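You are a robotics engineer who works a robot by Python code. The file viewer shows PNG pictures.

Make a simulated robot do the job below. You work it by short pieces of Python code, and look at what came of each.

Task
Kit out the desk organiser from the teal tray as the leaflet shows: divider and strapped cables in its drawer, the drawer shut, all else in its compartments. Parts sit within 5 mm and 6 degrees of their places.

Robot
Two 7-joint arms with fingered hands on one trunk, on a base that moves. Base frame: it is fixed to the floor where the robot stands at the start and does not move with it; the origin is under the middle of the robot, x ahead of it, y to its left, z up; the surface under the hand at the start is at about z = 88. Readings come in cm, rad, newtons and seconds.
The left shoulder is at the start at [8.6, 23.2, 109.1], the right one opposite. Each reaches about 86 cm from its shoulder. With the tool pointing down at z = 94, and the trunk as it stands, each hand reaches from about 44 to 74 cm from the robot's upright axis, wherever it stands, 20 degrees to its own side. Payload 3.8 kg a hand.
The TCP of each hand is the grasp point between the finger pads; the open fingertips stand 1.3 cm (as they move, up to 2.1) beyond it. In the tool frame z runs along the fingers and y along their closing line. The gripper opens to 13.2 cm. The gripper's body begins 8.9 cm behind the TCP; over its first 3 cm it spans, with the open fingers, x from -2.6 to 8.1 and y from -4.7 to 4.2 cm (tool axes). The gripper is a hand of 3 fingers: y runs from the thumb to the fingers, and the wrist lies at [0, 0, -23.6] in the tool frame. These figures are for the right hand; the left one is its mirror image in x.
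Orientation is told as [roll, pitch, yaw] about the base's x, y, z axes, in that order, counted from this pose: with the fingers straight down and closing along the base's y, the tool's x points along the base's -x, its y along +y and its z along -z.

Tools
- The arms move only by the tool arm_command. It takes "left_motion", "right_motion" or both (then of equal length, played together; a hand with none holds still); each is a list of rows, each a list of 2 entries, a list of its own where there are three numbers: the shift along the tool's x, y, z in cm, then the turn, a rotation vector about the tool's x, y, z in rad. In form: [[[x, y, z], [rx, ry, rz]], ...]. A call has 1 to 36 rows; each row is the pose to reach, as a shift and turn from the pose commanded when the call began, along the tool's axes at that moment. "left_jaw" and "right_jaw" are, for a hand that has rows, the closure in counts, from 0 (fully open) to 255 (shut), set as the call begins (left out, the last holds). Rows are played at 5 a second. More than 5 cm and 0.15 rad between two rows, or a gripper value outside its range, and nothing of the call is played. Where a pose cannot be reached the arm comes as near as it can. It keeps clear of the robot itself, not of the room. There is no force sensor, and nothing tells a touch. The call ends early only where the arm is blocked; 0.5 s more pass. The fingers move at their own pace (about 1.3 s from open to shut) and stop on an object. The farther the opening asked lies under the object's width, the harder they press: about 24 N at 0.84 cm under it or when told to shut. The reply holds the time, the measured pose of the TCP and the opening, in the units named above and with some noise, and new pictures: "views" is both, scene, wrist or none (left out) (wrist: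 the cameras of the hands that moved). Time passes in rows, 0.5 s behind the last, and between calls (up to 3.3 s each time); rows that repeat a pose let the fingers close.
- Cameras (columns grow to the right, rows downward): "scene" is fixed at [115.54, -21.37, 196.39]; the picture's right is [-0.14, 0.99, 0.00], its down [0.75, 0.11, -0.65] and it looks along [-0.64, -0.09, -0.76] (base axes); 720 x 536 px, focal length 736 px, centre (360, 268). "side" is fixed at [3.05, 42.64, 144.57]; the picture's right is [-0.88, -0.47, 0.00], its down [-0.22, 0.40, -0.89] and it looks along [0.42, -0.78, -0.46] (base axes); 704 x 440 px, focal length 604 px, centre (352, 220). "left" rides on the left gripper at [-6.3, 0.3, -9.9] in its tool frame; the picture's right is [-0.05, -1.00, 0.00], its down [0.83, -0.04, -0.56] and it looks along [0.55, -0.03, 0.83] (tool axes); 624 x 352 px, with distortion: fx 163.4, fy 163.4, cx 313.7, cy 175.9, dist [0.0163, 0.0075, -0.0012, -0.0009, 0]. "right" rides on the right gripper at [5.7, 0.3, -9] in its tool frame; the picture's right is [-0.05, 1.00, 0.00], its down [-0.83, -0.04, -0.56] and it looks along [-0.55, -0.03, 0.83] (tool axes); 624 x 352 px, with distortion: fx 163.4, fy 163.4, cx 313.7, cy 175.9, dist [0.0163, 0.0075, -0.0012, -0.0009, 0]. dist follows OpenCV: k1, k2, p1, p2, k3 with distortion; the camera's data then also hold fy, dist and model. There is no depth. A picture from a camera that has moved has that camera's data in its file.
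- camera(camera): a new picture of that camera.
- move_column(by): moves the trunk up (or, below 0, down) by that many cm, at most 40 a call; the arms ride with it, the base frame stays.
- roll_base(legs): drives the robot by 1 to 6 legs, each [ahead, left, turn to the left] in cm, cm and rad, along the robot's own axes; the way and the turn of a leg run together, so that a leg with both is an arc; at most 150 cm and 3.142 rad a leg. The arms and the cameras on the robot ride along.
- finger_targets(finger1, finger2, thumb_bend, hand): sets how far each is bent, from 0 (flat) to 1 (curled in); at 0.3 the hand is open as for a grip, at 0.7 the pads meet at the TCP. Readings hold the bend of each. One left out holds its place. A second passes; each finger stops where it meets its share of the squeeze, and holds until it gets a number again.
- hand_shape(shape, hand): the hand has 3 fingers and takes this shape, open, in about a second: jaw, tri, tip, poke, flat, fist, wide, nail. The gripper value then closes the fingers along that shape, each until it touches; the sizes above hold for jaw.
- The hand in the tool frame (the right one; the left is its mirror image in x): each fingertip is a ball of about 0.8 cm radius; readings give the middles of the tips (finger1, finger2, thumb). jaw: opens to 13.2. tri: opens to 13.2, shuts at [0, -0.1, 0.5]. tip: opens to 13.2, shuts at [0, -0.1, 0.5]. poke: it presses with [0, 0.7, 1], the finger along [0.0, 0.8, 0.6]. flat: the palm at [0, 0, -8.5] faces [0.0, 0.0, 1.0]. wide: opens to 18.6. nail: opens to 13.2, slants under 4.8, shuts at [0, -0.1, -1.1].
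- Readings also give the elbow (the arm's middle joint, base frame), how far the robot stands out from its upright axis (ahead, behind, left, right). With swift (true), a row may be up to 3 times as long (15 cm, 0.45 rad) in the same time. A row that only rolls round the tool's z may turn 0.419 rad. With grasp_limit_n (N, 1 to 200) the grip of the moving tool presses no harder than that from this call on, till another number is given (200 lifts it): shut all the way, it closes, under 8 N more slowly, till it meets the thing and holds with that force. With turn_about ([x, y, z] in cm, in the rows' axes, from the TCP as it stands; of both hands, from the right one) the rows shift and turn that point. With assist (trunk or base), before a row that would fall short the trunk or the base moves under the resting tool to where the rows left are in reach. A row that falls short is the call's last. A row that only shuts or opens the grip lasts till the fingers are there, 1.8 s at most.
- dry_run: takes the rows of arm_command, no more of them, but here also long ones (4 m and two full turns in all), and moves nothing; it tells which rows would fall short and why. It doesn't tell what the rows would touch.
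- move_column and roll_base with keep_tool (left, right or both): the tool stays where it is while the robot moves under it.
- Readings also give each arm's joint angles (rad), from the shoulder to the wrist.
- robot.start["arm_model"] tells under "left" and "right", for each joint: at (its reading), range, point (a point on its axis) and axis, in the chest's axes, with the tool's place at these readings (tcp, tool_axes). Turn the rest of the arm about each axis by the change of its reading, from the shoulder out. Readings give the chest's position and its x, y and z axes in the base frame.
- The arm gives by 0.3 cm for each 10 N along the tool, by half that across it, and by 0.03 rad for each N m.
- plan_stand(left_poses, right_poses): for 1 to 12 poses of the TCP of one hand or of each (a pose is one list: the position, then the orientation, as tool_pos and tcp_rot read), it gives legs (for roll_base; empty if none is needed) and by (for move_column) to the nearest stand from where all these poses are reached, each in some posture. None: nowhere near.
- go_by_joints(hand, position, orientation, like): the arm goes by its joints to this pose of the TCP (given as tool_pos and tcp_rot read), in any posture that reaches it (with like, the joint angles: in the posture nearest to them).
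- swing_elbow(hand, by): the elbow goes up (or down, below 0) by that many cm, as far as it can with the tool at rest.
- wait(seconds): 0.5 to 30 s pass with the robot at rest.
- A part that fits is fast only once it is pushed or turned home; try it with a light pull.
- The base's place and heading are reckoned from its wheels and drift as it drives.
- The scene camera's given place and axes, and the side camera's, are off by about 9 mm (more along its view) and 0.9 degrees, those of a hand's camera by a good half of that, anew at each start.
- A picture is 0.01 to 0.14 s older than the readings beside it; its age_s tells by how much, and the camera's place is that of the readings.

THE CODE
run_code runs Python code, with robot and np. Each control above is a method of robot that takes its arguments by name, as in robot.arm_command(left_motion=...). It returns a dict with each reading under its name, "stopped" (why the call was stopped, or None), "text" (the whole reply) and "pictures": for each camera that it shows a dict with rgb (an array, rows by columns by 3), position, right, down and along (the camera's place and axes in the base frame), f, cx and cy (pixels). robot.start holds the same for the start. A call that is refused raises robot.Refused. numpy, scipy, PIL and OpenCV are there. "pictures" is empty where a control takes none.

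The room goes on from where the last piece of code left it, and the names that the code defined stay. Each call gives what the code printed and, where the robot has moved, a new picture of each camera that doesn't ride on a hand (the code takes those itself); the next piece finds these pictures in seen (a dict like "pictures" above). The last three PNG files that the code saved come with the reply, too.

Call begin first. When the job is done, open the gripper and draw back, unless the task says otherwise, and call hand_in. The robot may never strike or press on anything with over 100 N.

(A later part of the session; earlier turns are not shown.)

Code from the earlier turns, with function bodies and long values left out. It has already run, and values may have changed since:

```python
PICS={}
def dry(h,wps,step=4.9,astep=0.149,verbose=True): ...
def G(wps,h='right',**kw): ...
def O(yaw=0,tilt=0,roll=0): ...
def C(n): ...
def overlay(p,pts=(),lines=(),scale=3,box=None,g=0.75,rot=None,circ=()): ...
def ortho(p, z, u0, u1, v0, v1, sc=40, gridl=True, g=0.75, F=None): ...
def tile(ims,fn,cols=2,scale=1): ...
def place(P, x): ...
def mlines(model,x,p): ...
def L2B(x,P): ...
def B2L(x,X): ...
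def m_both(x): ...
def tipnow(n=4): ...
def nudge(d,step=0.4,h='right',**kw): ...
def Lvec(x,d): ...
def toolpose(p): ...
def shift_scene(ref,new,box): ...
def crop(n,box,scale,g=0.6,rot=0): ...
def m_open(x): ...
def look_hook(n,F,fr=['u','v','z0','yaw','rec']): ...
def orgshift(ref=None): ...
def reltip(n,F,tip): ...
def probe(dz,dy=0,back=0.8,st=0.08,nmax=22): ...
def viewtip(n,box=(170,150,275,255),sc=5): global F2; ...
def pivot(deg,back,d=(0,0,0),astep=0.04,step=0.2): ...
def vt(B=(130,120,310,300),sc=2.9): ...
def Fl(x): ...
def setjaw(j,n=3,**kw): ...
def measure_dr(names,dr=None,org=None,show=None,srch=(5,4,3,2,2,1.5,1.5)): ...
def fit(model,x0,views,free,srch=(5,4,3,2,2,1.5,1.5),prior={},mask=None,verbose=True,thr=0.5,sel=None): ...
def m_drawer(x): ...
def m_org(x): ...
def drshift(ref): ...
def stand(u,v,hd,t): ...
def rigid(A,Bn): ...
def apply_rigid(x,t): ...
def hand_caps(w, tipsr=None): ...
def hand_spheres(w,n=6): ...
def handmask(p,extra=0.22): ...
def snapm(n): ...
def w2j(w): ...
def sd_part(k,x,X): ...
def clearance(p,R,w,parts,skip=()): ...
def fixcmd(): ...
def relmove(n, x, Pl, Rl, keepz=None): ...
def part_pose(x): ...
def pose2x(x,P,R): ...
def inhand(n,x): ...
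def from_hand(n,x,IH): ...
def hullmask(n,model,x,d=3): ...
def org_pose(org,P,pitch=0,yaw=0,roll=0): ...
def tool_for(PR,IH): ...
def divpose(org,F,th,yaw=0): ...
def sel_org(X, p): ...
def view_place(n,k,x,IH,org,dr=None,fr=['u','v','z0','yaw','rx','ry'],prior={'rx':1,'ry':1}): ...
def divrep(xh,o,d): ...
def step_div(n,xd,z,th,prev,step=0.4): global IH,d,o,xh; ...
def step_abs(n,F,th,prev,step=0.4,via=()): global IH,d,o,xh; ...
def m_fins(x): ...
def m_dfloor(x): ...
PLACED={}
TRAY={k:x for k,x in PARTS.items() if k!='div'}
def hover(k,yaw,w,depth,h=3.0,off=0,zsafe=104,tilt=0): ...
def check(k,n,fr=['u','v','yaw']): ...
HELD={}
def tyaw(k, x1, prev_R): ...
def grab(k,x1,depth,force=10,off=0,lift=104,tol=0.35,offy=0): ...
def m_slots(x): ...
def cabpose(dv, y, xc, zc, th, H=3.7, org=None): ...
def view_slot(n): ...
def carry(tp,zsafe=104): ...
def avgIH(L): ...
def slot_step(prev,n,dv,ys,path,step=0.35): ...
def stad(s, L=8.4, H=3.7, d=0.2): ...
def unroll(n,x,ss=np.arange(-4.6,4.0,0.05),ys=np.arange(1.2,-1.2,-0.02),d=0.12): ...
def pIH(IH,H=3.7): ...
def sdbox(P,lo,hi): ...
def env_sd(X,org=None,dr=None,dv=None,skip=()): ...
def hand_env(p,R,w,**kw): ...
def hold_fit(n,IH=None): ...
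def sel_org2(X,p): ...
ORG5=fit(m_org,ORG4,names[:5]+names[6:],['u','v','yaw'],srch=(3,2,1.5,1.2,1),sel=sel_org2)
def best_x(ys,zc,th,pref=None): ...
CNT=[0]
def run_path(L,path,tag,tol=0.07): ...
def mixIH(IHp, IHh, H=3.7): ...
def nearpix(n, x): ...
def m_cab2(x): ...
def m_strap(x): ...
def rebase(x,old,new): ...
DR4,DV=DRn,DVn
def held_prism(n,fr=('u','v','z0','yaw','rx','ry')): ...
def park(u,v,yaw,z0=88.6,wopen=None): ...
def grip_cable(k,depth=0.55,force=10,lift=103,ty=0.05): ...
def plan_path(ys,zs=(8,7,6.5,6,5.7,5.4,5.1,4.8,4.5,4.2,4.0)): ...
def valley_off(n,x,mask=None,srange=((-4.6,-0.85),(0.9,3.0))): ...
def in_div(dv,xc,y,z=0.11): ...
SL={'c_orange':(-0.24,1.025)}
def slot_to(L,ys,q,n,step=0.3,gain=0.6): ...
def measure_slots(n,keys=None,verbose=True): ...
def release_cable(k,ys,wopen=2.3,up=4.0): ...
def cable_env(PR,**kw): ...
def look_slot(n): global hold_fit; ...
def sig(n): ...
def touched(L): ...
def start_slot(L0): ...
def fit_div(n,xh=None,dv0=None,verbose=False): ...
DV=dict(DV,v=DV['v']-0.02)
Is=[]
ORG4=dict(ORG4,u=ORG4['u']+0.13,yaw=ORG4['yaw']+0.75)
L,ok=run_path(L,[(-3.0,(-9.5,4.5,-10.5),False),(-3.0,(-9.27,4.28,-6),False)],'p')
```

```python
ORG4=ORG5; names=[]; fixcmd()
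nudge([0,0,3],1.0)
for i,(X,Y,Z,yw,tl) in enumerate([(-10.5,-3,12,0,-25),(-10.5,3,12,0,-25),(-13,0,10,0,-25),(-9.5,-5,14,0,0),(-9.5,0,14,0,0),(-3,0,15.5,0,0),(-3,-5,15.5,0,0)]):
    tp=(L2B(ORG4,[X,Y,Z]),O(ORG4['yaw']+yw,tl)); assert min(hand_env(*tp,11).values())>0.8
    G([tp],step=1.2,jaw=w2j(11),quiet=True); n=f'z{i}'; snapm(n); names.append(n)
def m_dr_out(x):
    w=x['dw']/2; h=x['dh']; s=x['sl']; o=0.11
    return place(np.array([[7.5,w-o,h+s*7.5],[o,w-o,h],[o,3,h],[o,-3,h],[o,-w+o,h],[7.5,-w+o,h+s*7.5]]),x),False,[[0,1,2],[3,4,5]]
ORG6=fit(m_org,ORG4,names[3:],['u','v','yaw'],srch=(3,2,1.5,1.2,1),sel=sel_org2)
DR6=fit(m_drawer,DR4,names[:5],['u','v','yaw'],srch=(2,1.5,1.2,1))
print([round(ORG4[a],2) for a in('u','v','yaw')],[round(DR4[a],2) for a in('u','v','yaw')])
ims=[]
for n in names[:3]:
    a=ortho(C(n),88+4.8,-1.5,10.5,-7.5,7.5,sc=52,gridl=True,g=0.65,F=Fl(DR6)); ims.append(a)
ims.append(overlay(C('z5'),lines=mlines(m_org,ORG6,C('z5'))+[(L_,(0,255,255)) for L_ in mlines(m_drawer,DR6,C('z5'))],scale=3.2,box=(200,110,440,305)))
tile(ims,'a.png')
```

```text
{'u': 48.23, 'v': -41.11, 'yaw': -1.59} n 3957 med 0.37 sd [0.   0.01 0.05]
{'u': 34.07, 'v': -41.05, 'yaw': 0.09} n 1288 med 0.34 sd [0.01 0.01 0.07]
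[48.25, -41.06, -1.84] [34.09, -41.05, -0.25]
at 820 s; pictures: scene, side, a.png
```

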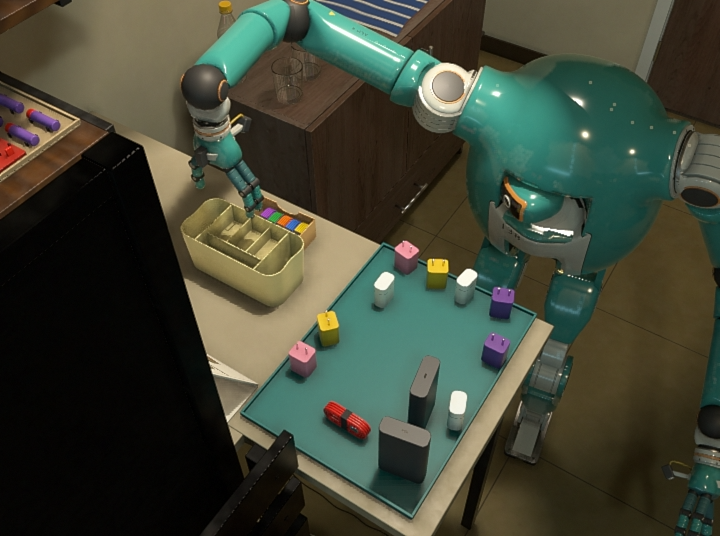

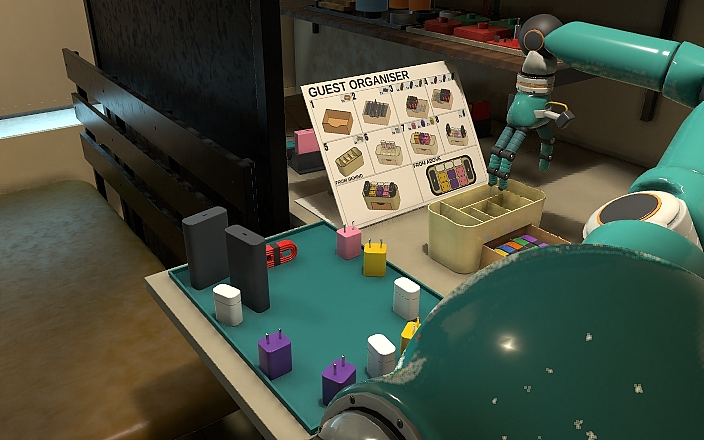

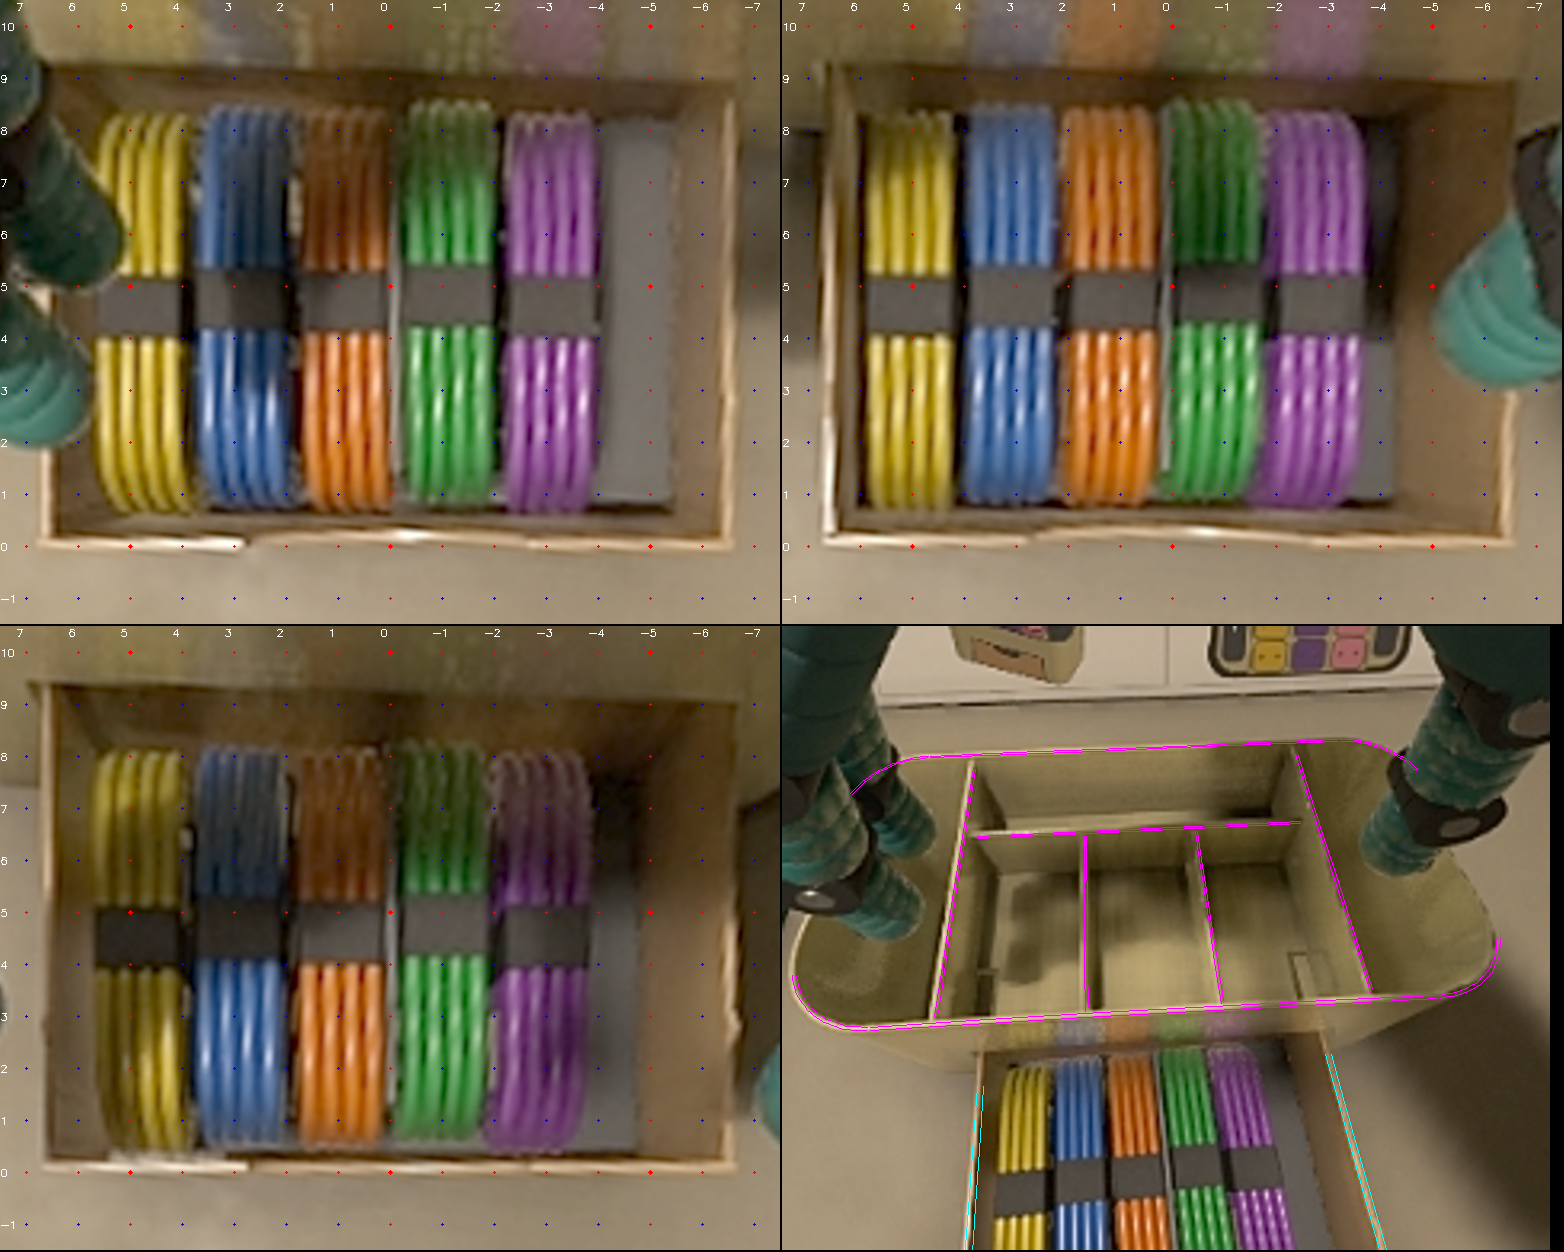

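```python
ORG4=ORG6; DV=rebase(DV,DR4,dict(DR6,yaw=DR6['yaw']-0.15)); DR4=dict(DR6,yaw=DR6['yaw']-0.15)
SL.update(c_yellow=(-0.44,5.11),c_blue=(-0.29,3.08),c_orange=(-0.34,1.02),c_green=(-0.2,-1.05),c_purple=(-0.42,-3.05))
for k in SL: PLACED[k]=in_div(DV,*SL[k])
print(B2L(ORG4,L2B(DR4,[[0,6.5,0],[0,-6.5,0],[9.85,6.5,0],[9.85,-6.5,0]])))
Rt=O(DR4['yaw'],0); TH_=np.array([0,-7.5,0.4])
def thumb_at(x,y,z): return (L2B(dict(DR4,z0=88),[x,y,z])-Rt@TH_,Rt)
for q in [(2.0,-5.2,6.5),(2.0,-5.2,4.55),(0.77,-5.2,4.55)]: print(hand_env(*thumb_at(*q),13.2))
fixcmd(); G([thumb_at(2.0,-5.2,14.5),thumb_at(2.0,-5.2,6.6)],step=1.2,jaw=0)
def look_thumb(n):
    p=snapm(n); dv,dr=fit_div(n); P0,R=toolpose(n); t=P0+R@np.array(p['st']['right_fingertips'][2])
    print(n,'thumb in drawer',B2L(dict(DR4,z0=88),t).round(2),'in div',B2L(dv,t).round(2),'dr',[round(dr[a]-DR4[a],2) for a in('u','v','yaw','z0')])
    return overlay(C(n),lines=[(l,(0,255,255)) for l in mlines(m_drawer,DR4,C(n))],circ=[(t,0.9)],scale=4,box=(280,110,480,265))
look_thumb('h0').save('a.png')
```

```text
[[-14.33   6.16  -0.12]
 [-13.98  -6.84  -0.12]
 [ -4.48   6.42  -0.12]
 [ -4.13  -6.57  -0.12]]
{'side': 0.98, 'front': 1.42, 'c_purple': 1.52}
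{'side': 0.25, 'c_purple': 0.36, 'front': 0.88}
{'front': -0.35, 'side': 0.25, 'c_purple': 0.49}
right t=823.9 pos [ 17.8  -50.01  94.72] err [ 0.17 -0.08 -0.28] rot_err [0.002, -0.004, -0.004] w 13.09 q [1.484, 2.203, -1.234, 2.244, 1.89, -1.3, -1.087] elb [-11.24, -49.13, 125.23] stopped None
h0 thumb in drawer [ 2.11 -5.16  6.29] in div [-2.8  -5.1   5.67] dr [-0.01, 0.07, -0.02, 0.07]
at 824 s; pictures: scene, side, a.png
```

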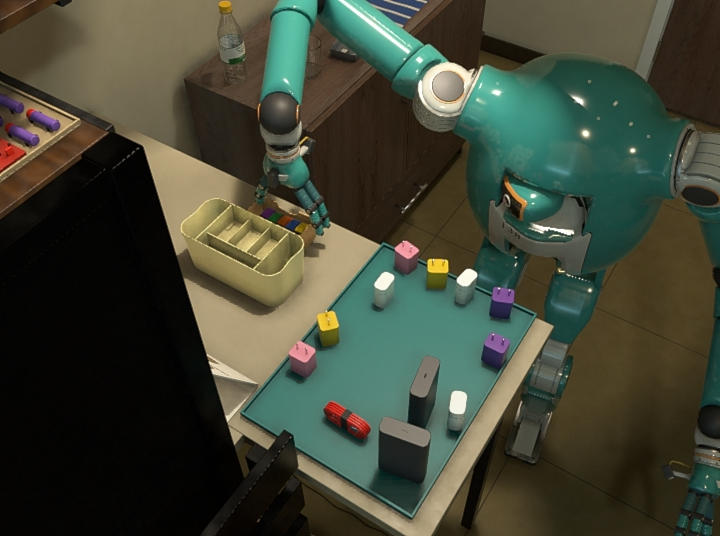

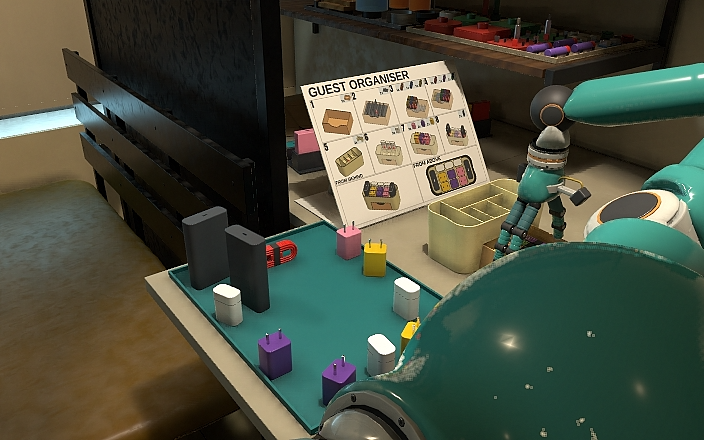

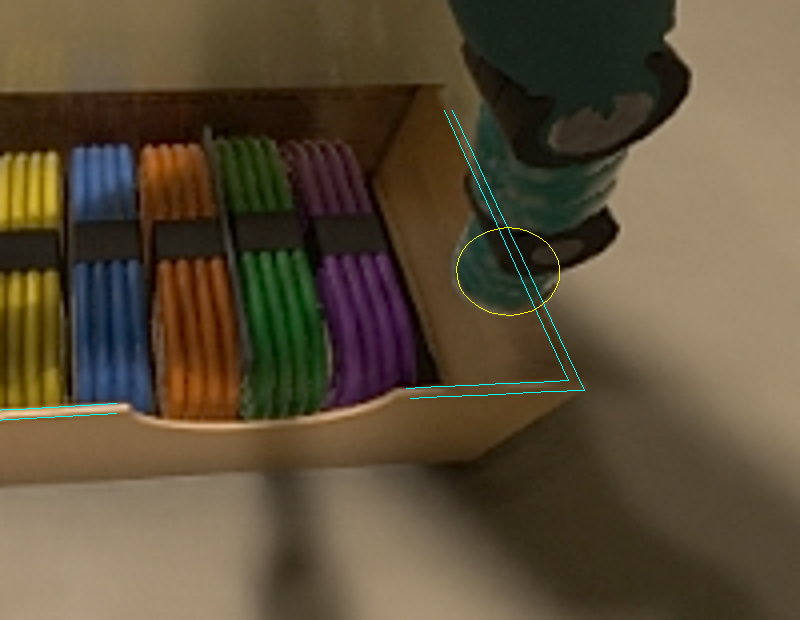

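```python
nudge([0,0,-1.65],0.4); i1=look_thumb('h1')
t=B2L(dict(DR4,z0=88),toolpose('h1')[0]+toolpose('h1')[1]@TH_)
nudge(Lvec(DR4,[1.15-t[0],0,0]),0.2); i2=look_thumb('h2')
t=B2L(dict(DR4,z0=88),toolpose('h2')[0]+toolpose('h2')[1]@TH_)
nudge(Lvec(DR4,[-0.25 if t[0]>1.0 else -0.15,0,0]),0.1); i3=look_thumb('h3')
tile([i1,i2,i3],'a.png')
```

```text
h1 thumb in drawer [ 2.11 -5.19  4.6 ] in div [-2.85 -5.16  3.97] dr [0.17, 0.09, 0.12, 0.0]
h2 thumb in drawer [ 1.4  -5.2   4.56] in div [-3.56 -5.09  3.95] dr [0.22, 0.03, -0.03, -0.03]
h3 thumb in drawer [ 1.02 -5.14  4.74] in div [-3.94 -5.09  4.15] dr [0.11, 0.11, -0.02, -0.02]
at 829 s; pictures: scene, side, a.png
```

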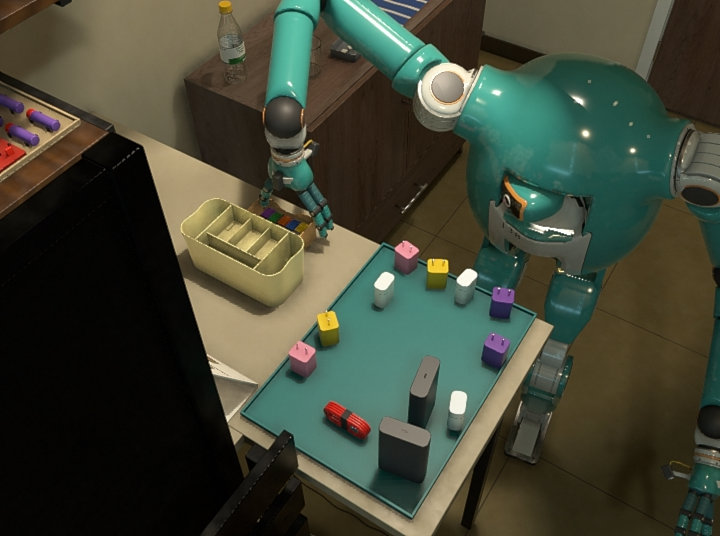

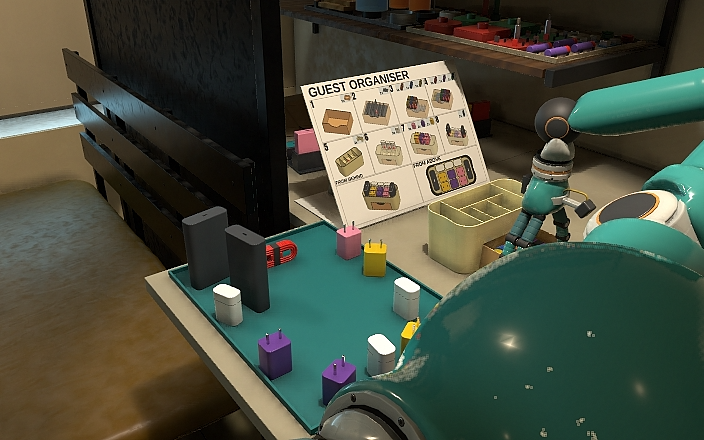

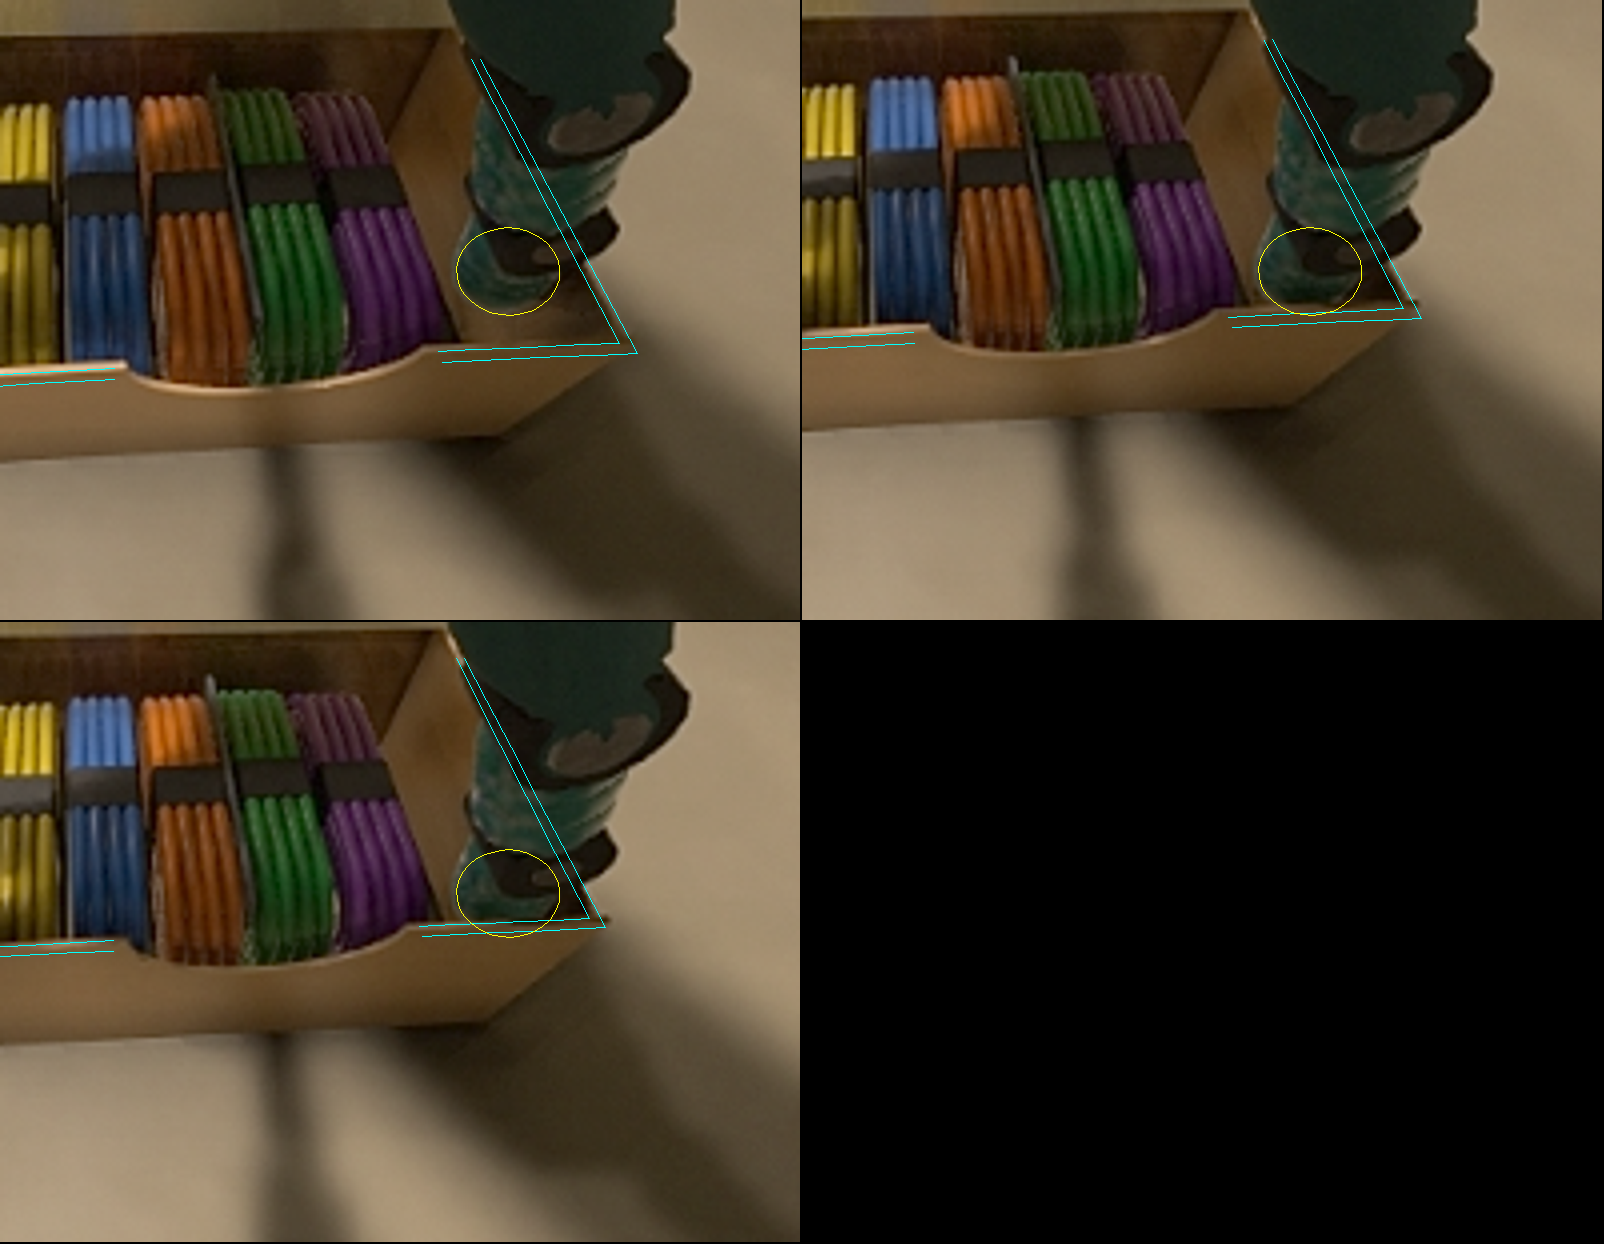

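```python
nudge(Lvec(DR4,[-0.15,0,0]),0.1); i4=look_thumb('h4')
nudge(Lvec(DR4,[0.7,0,0]),0.2); nudge([0,0,2.5],0.6); nudge([0,0,5],1.5)
def overhead(tag,views=((-10.5,-3,12,0,-25),(-10.5,3,12,0,-25)),w=11):
    names=[]; fixcmd()
    for i,(X,Y,Z,yw,tl) in enumerate(views):
        tp=(L2B(ORG4,[X,Y,Z]),O(ORG4['yaw']+yw,tl)); assert min(hand_env(*tp,w).values())>0.8
        G([tp],step=1.2,jaw=w2j(w),quiet=True); n=f'{tag}{i}'; snapm(n); names.append(n)
    return names
names=overhead('k')
DR7=fit(m_drawer,dict(DR4,u=DR4['u']-0.1),names,['u','v','yaw'],srch=(3,2,1.5,1.2,1))
print([round(DR4[a],2) for a in('u','v','yaw')])
tile([ortho(C(n),88+4.8,-1.5,10.5,-7.5,7.5,sc=52,gridl=True,g=0.65,F=Fl(DR7)) for n in names]+[i4],'a.png')
```

```text
h4 thumb in drawer [ 0.77 -5.23  4.66] in div [-4.19 -5.09  4.07] dr [-0.12, 0.01, -0.07, 0.0]
{'u': 33.96, 'v': -40.9, 'yaw': -1.56} n 438 med 0.27 sd [0.01 0.01 0.13]
[34.07, -41.05, -0.06]
at 838 s; pictures: scene, side, a.png
```

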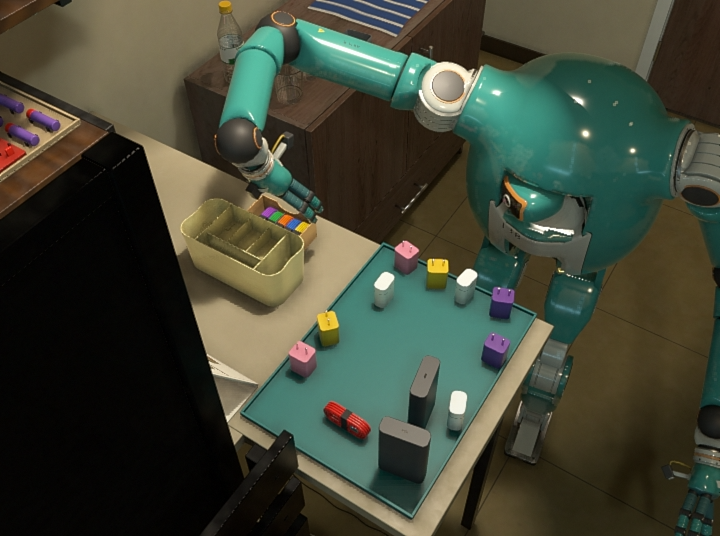

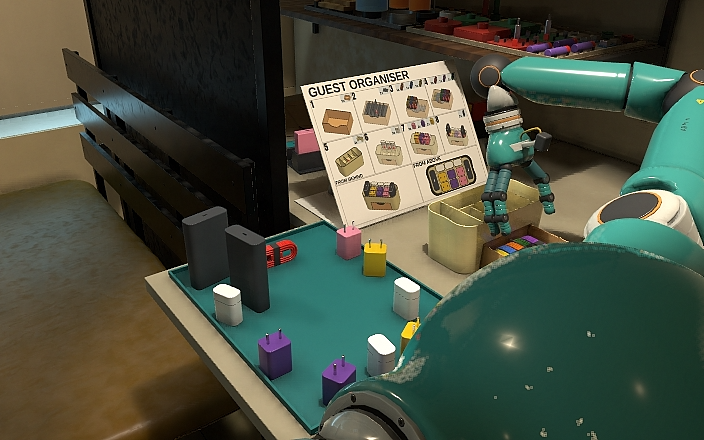

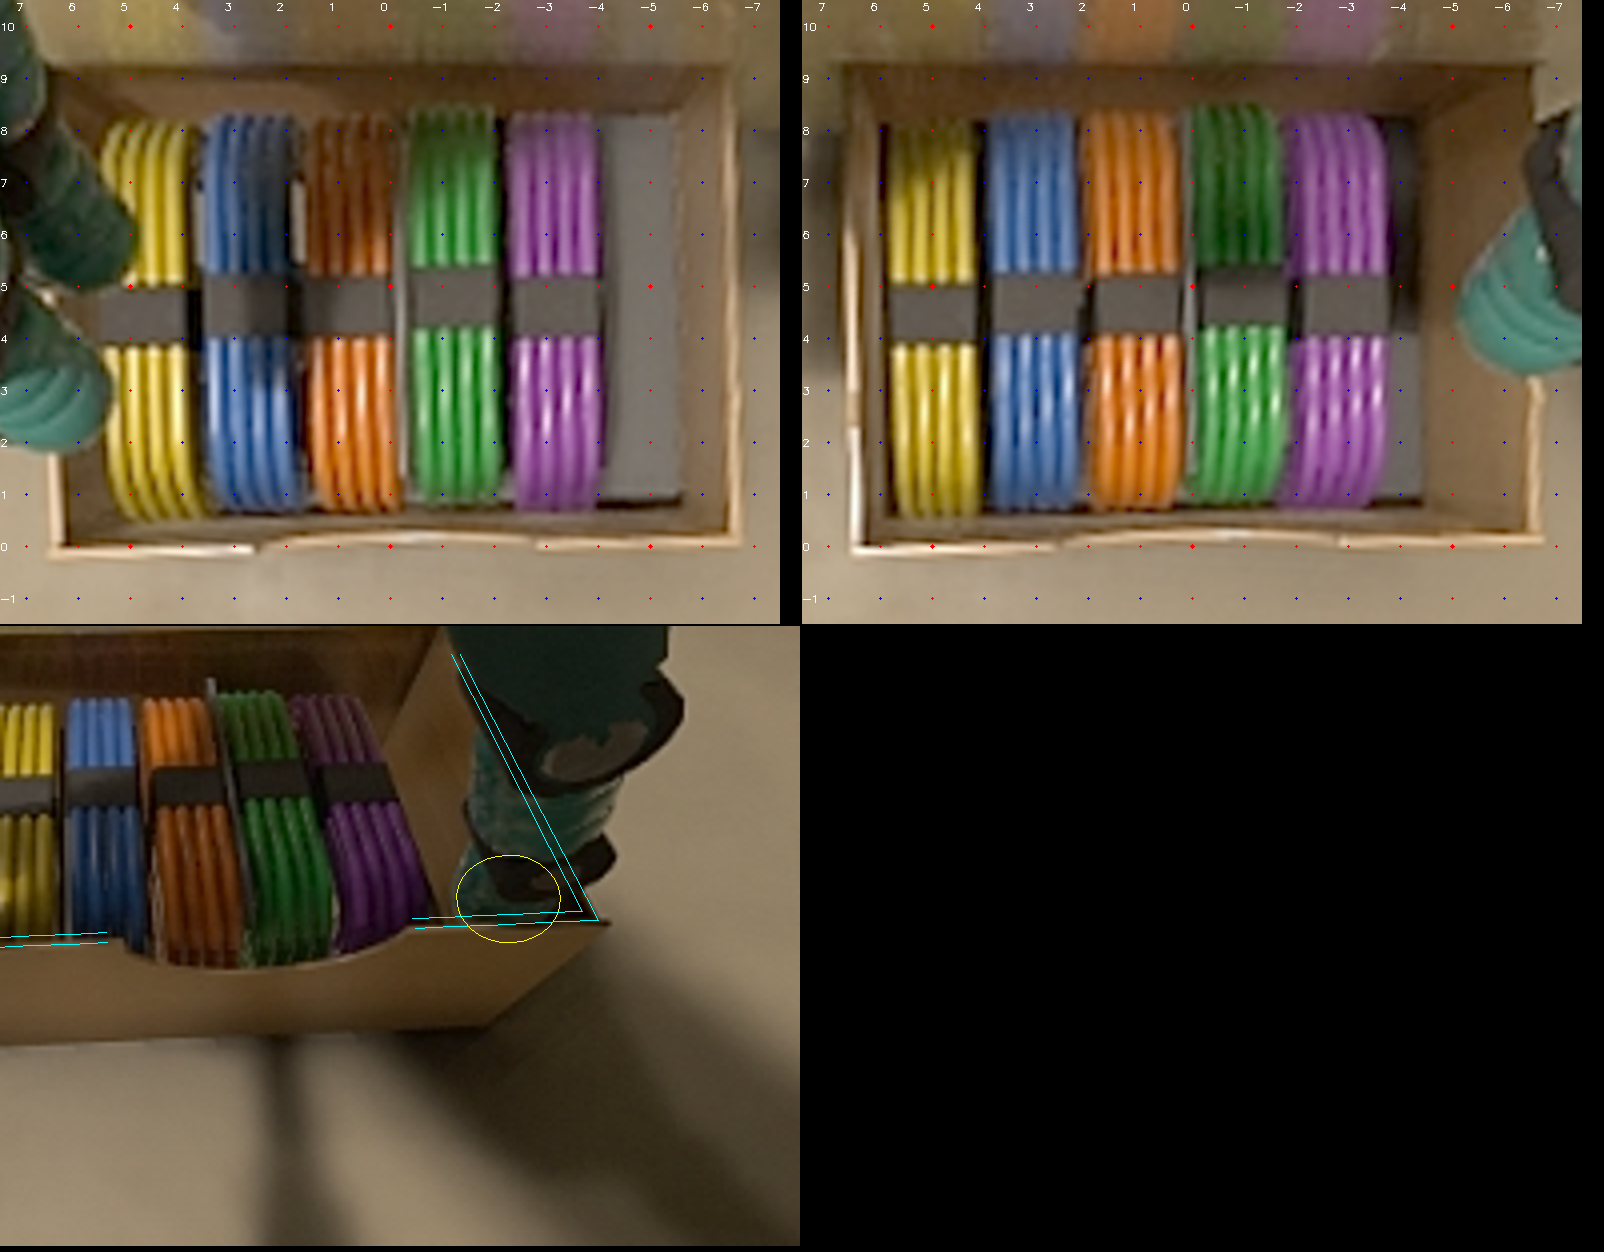

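```python
DR8=fit(m_drawer,dict(DR7,u=33.89,v=-40.96,yaw=-0.65),names,['u','v','yaw'],srch=(1.2,1,1))
DVn=rebase(DV,DR4,DR8); DV=DVn; DR4=DR8
offs=[]
for n in names:
    m=handmask(PICS[n],0.1); o=[valley_off(n,in_div(DV,*SL[k]),m,((-4.0,-0.85),(0.9,3.5))) for k in SL]; print(n,[np.round(r[:1],2)[0] for r in o if r])
    dv,_=fit_div(n); offs.append(dv['v']-DV['v'])
print(offs); DV=dict(DV,v=DV['v']+np.mean(offs))
for k in SL: PLACED[k]=in_div(DV,*SL[k])
print(B2L(ORG4,L2B(DR4,[[0,6.5,0],[0,-6.5,0],[9.85,6.5,0],[9.85,-6.5,0]])),B2L(DR4,L2B(DV,[0,0,0])),B2L(ORG4,L2B(DV,[0,0,0])))
x1,im=hover('c_red',TRAY['c_red']['yaw'],3.0,0.55,zsafe=105)
assert np.hypot(x1['u']-TRAY['c_red']['u'],x1['v']-TRAY['c_red']['v'])<0.5
TRAY['c_red']=x1
tile([im]+grip_cable('c_red',lift=105),'a.png',cols=3)
for q in [(-9.85,8.2,15),(-9.8,7,15),(-9.72,6.3,15),(-9.7,5.8,15),(-9.7,5.4,15),(-9.7,5.0,15),(-9.7,4.9,12),(-9.7,4.8,10)]:
    PR=cabpose(DV,-5.25,*q); tp=tool_for(PR,HELD['IH']); print(q,cable_env(PR),hand_env(*tp,1.3),round(B2L(DR4,PR[0]+PR[1]@[0,0,1.85])[0],2))
```

```text
{'u': 33.87, 'v': -40.98, 'yaw': -0.57} n 476 med 0.34 sd [0.01 0.01 0.12]
k0 [np.float64(-0.09), np.float64(-0.16), np.float64(-0.13), np.float64(-0.09), np.float64(-0.09)]
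k1 [np.float64(0.02), np.float64(0.0), np.float64(-0.02), np.float64(0.01), np.float64(0.03)]
[np.float64(-0.08218877771191302), np.float64(0.018339945123010182)]
[[-14.47   6.23  -0.12]
 [-14.24  -6.77  -0.12]
 [ -4.63   6.41  -0.12]
 [ -4.39  -6.59  -0.12]] [ 5.06 -0.12  0.8 ] [-9.3  -0.3   0.69]
clearance {'bank2': 4.77, 'bank1': 5.97, 'pink2': 7.5}
{'u': 67.21, 'v': -6.74, 'yaw': 86.58} n 182 med 0.18 sd [0.01 0.02 0.27]
c_red moved by [np.float64(0.06), np.float64(-0.06), np.float64(0.23)] tcp in part [-0.01 -0.25  6.4 ] .11 -0.34 -0.15] rot_err [-0.004, 0.001, 0.003] w 3.18 q [2.044, 0.724, -1.541, 0.925, 1.836, -1.538, -2.389] elb [29.49, -38.26, 118.89] stopped None
   top in hand [0.14 0.04 1.41] yaw -0.4 e [ 0.14 -0.01  1.52] res 0.01 rx 0.6
   top in hand [0.05 0.04 0.02] yaw -0.3 e [ 0.05 -0.01  0.15] res 0.008 rx 1.2
   top in hand [ 0.11  0.05 -0.29] yaw 0.2 e [ 0.11 -0.   -0.11] res 0.01 rx 1.3
width 1.5
   before bottom [0.2  0.12 3.41] top [ 0.11  0.05 -0.29] rot [1.1 1.5 0.2]
   lifted bottom [-0.12  0.07  3.68] top [-0.08  0.2  -0.02] rot [-1.9 -0.6  1.2]
   high   bottom [-0.25  0.17  3.79] top [-0.11  0.2   0.09] rot [-0.5 -2.2  2.1] w 1.5
(-9.85, 8.2, 15) {'org': 0.14, 'back': 2.76, 'front': 1.45} {'org': 2.74, 'side': 3.62, 'c_purple': 4.01} 4.52
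(-9.8, 7, 15) {'org': 0.13, 'back': 1.85, 'front': 0.66} {'side': 2.43, 'org': 2.69, 'c_purple': 2.81} 4.57
(-9.72, 6.3, 15) {'org': 0.07, 'back': 1.36, 'front': 0.42} {'side': 1.74, 'c_purple': 2.11, 'org': 2.61} 4.65
(-9.7, 5.8, 15) {'org': 0.06, 'back': 1.1, 'front': 0.34} {'side': 1.25, 'c_purple': 1.61, 'c_green': 2.39} 4.67
(-9.7, 5.4, 15) {'org': 0.08, 'back': 0.96, 'front': 0.33} {'side': 0.87, 'c_purple': 1.21, 'c_green': 2.1} 4.67
(-9.7, 5.0, 15) {'org': 0.09, 'back': 0.87, 'front': 0.33} {'side': 0.49, 'c_purple': 0.81, 'c_green': 1.81} 4.67
(-9.7, 4.9, 12) {'org': 0.08, 'back': 0.82, 'front': 0.3} {'side': 0.42, 'c_purple': 0.79, 'c_green': 1.8} 4.67
(-9.7, 4.8, 10) {'org': 0.09, 'back': 0.8, 'front': 0.28} {'side': 0.35, 'c_purple': 0.74, 'c_green': 1.77} 4.67
at 855 s; pictures: scene, side
```

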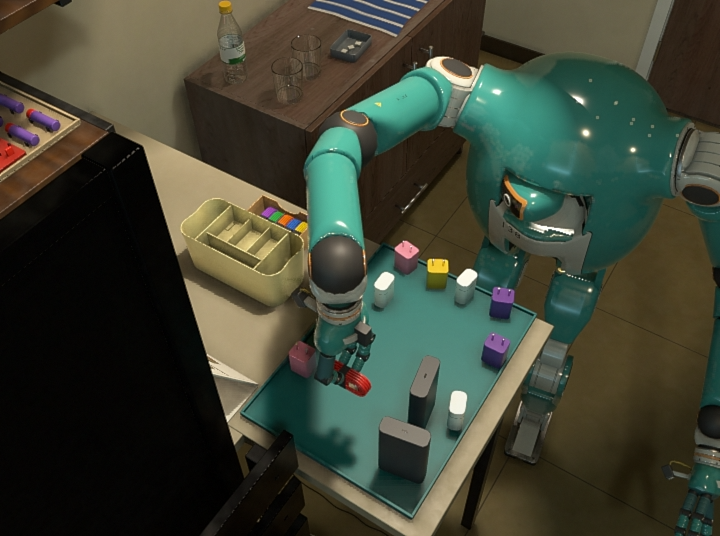

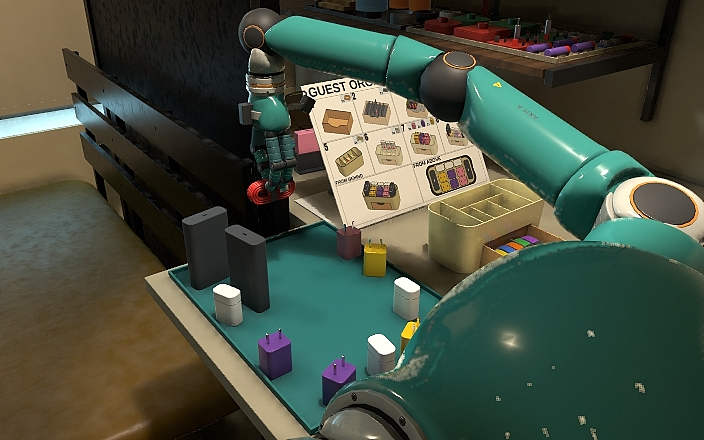

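```python
carry(tool_for(cabpose(DV,-5.28,-10.2,9.5,0),HELD['IH']),105)
Is=[hold_fit('r_a')[1]]; print(pIH(Is[0]))
HELD['IH']=avgIH([HELD['IH'],Is[0]])
print(dry('right',[tool_for(cabpose(DV,-5.28,-9.95,8.3,13),HELD['IH']),tool_for(cabpose(DV,-5.28,-9.8,4.7,12),HELD['IH'])]))
G([tool_for(cabpose(DV,-5.28,-10.0,8.3,13),HELD['IH'])],step=0.5,astep=0.05)
L0=look_slot('r0'); tile([L0['im'],crop('r0',(225,110,425,265),4,g=0.6),crop('r_a',(225,110,425,265),4,g=0.6)],'a.png')
```

```text
bottom [-0.24  0.27  3.56] top [ 0.01  0.17 -0.13] rot [ 1.4 -3.8  2.1]
True
right t=863.3 pos [ 16.29 -57.81  98.04] err [ 0.28 -0.03 -0.  ] rot_err [-0.001, -0.005, 0.003] w 1.43 q [2.161, 2.358, -1.737, 2.098, 1.733, -1.442, -1.292] elb [-16.8, -48.08, 118.93] stopped None
r0 y [-5.23 -5.19 -5.24] z [6.84 5.76] | c [-9.71  8.1 ] xd 4.43 | slip [-0.11 -0.01  0.13] [ 0.   0.6 -0.6] [165.72 179.82] w 1.43 res 0.008 | nb [ 0.02 -0.  ] dv [0.13, 0.0, -0.0]
at 864 s; pictures: scene, side, a.png
```

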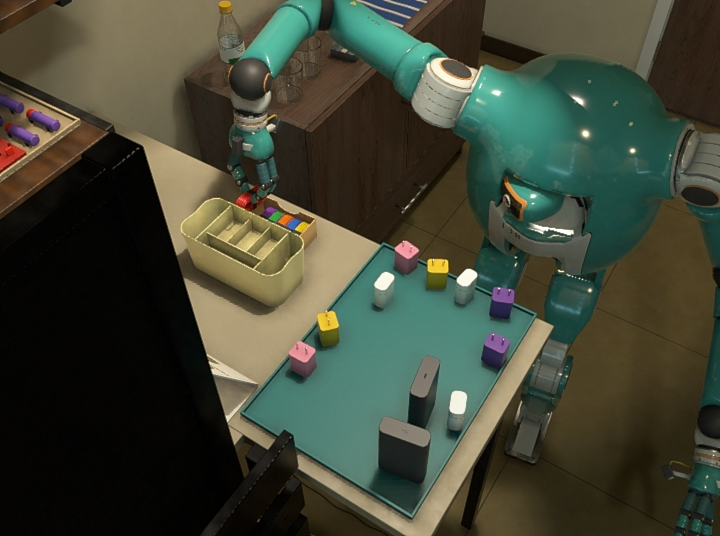

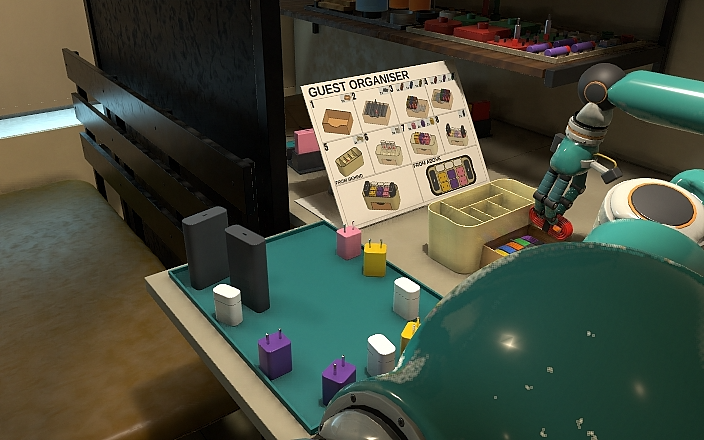

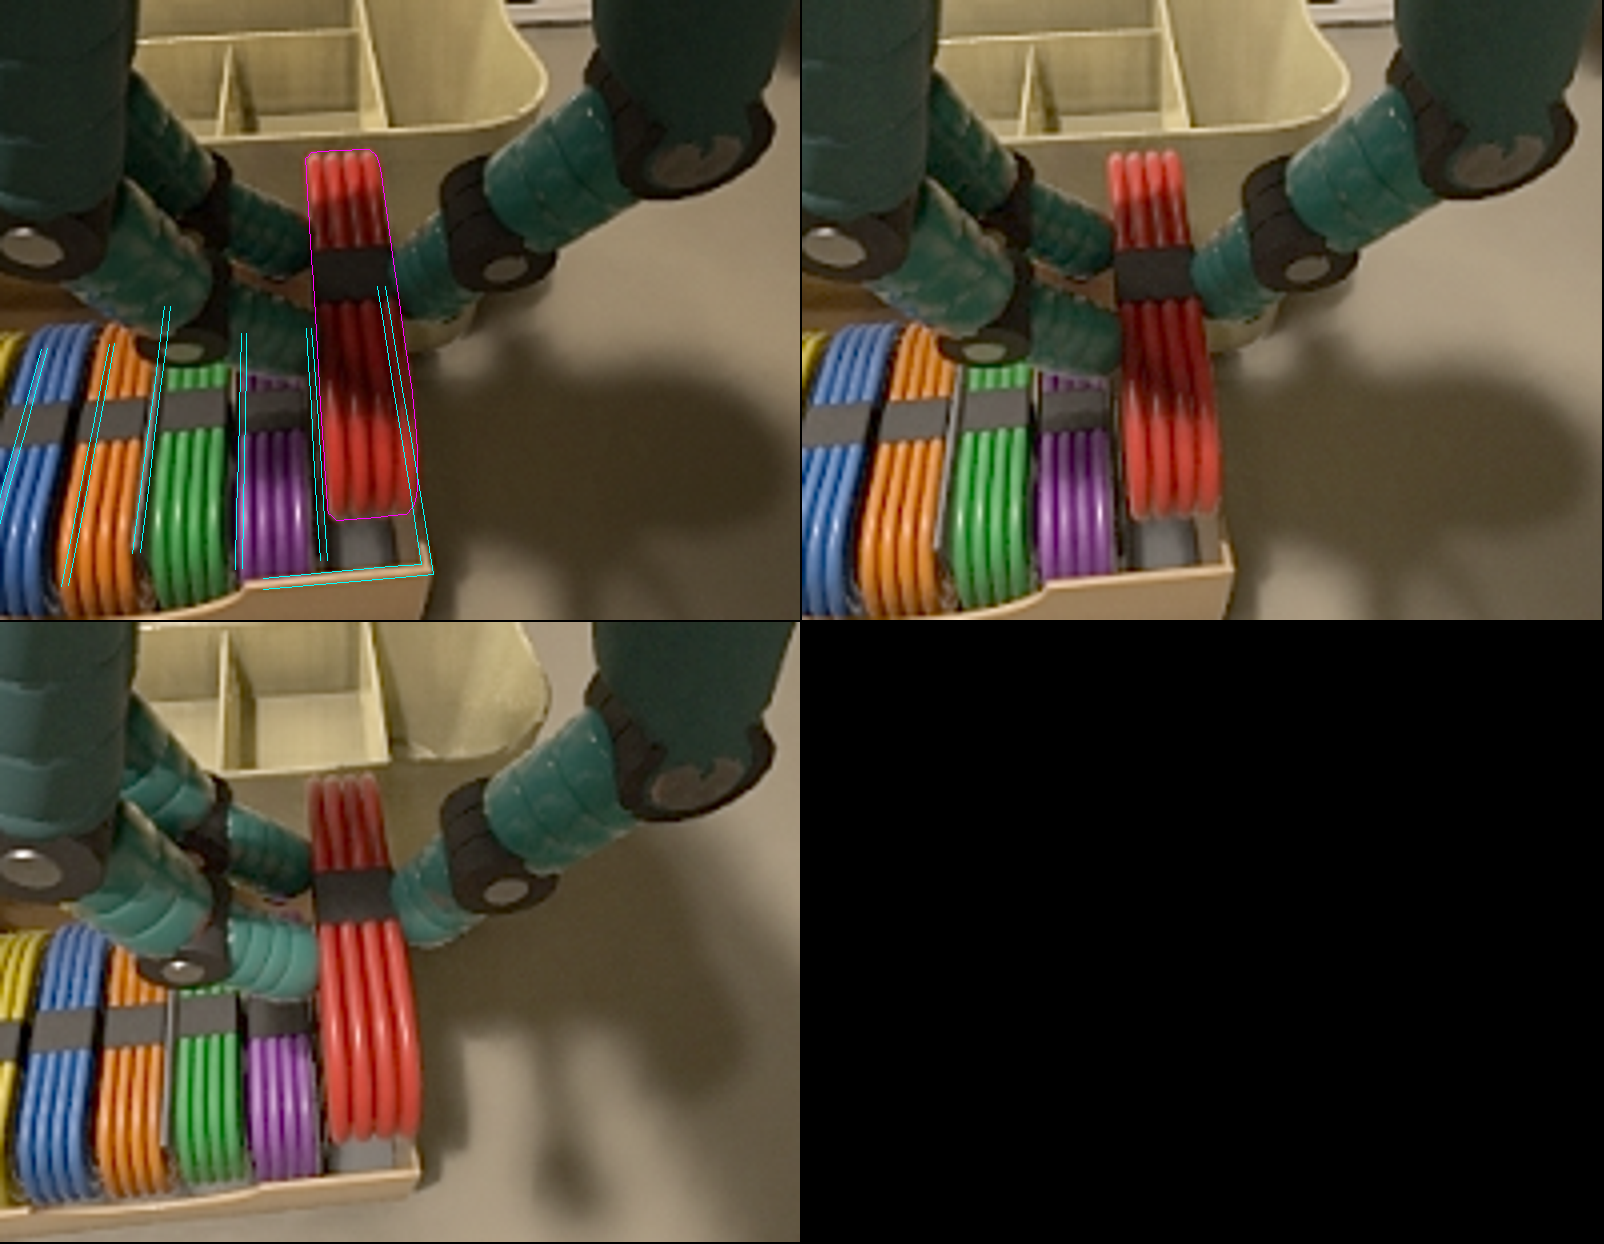

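```python
_t=touched
def touched(L):
    print('      y in drawer',B2L(L['dr'],L2B(L['xh'],[[2.35,0,0],[-2.35,0,0],[0,0,3.7]]))[:,1].round(2),end='')
    return _t(L)
start_slot(L0)
L,ok=run_path(L0,[(-5.17,(-9.88,7.5,13),True),(-5.17,(-9.84,6.9,13),False),(-5.17,(-9.8,6.4,13),False),(-5.17,(-9.8,5.95,13),False),(-5.17,(-9.8,5.5,13),True)],'r')
```

```text
r1 y [-5.3  -5.26 -5.28] z [6.32 5.28] | c [-9.95  7.6 ] xd 4.3 | slip [-0.06 -0.01  0.09] [ 0.  -0.1 -0.3] [165.72 179.82] w 1.43 res 0.008 | nb [-0. -0.] dv [0.06, 0.0, -0.0]
      y in drawer [-5.33 -5.31 -5.31]      touch signals [-0.   -0.    0.    0.01]
r2 y [-5.25 -5.25 -5.27] z [6.17 5.1 ] | c [-9.68  7.43] xd 4.48 | slip [-0.03 -0.    0.05] [-0.   0.2 -0.3] [165.7  179.81] w 1.43 res 0.008 | nb [-0.01  0.01] dv [0.02, 0.0, -0.0]
      y in drawer [-5.29 -5.31 -5.31]      touch signals [ 0.    0.   -0.01  0.01]
r3 y [-5.25 -5.21 -5.24] z [6.13 5.09] | c [-9.81  7.41] xd 4.44 | slip [-0.05 -0.01  0.09] [ 0.  -0.1 -0.3] [165.66 179.8 ] w 1.43 res 0.009 | nb [-0.    0.01] dv [0.03, 0.0, -0.0]
      y in drawer [-5.36 -5.33 -5.34]      touch signals [ 0.    0.   -0.06 -0.02]
r4 y [-5.18 -5.22 -5.21] z [6.25 5.18] | c [-9.69  7.51] xd 4.47 | slip [-0.04 -0.01  0.06] [-0.1  0.9  0.1] [165.73 179.75] w 1.36 res 0.007 | nb [0.   0.01] dv [-0.07, 0.0, 0.0]
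      y in drawer [-5.29 -5.34 -5.31]      touch signals [-0.01 -0.04  0.01 -0.07]
r5 y [-5.12 -5.1  -5.12] z [5.52 4.44] | c [-9.81  6.78] xd 4.43 | slip [ 0.02 -0.01 -0.01] [-0.1  1.2  0.1] [165.7  179.78] w 1.36 res 0.007 | nb [0.01 0.  ] dv [-0.0, 0.0, 0.0]
      y in drawer [-5.24 -5.24 -5.24]      touch signals [-0.01 -0.04 -0.02 -0.03]
r6 y [-5.28 -5.26 -5.26] z [5.13 4.09] | c [-9.59  6.41] xd 4.57 | slip [-0.   -0.01  0.01] [-0.2  1.3  0.1] [165.74 179.76] w 1.36 res 0.008 | nb [-0.    0.01] dv [0.03, 0.0, -0.0]
      y in drawer [-5.38 -5.38 -5.37]      touch signals [-0.01 -0.04  0.02 -0.05]
r7 y [-5.17 -5.17 -5.2 ] z [4.76 3.69] | c [-9.69  6.03] xd 4.49 | slip [ 0.21  0.   -0.25] [ 0.   1.9 -0.1] [165.72 179.77] w 1.36 res 0.006 | nb [-0.    0.01] dv [0.0, 0.0, -0.0]
      y in drawer [-5.28 -5.3  -5.3 ]      touch signals [-0.01 -0.04  0.01 -0.03]
r8 y [-5.2  -5.21 -5.22] z [4.24 3.17] | c [-9.65  5.5 ] xd 4.49 | slip [-0.03 -0.02  0.03] [-0.2  1.4 -0. ] [165.76 179.72] w 1.36 res 0.006 | nb [-0.02  0.02] dv [-0.06, 0.0, 0.0]
      y in drawer [-5.3  -5.33 -5.32]      touch signals [-0.01 -0.04  0.03 -0.09]
at 873 s; pictures: scene, side, a.png
```

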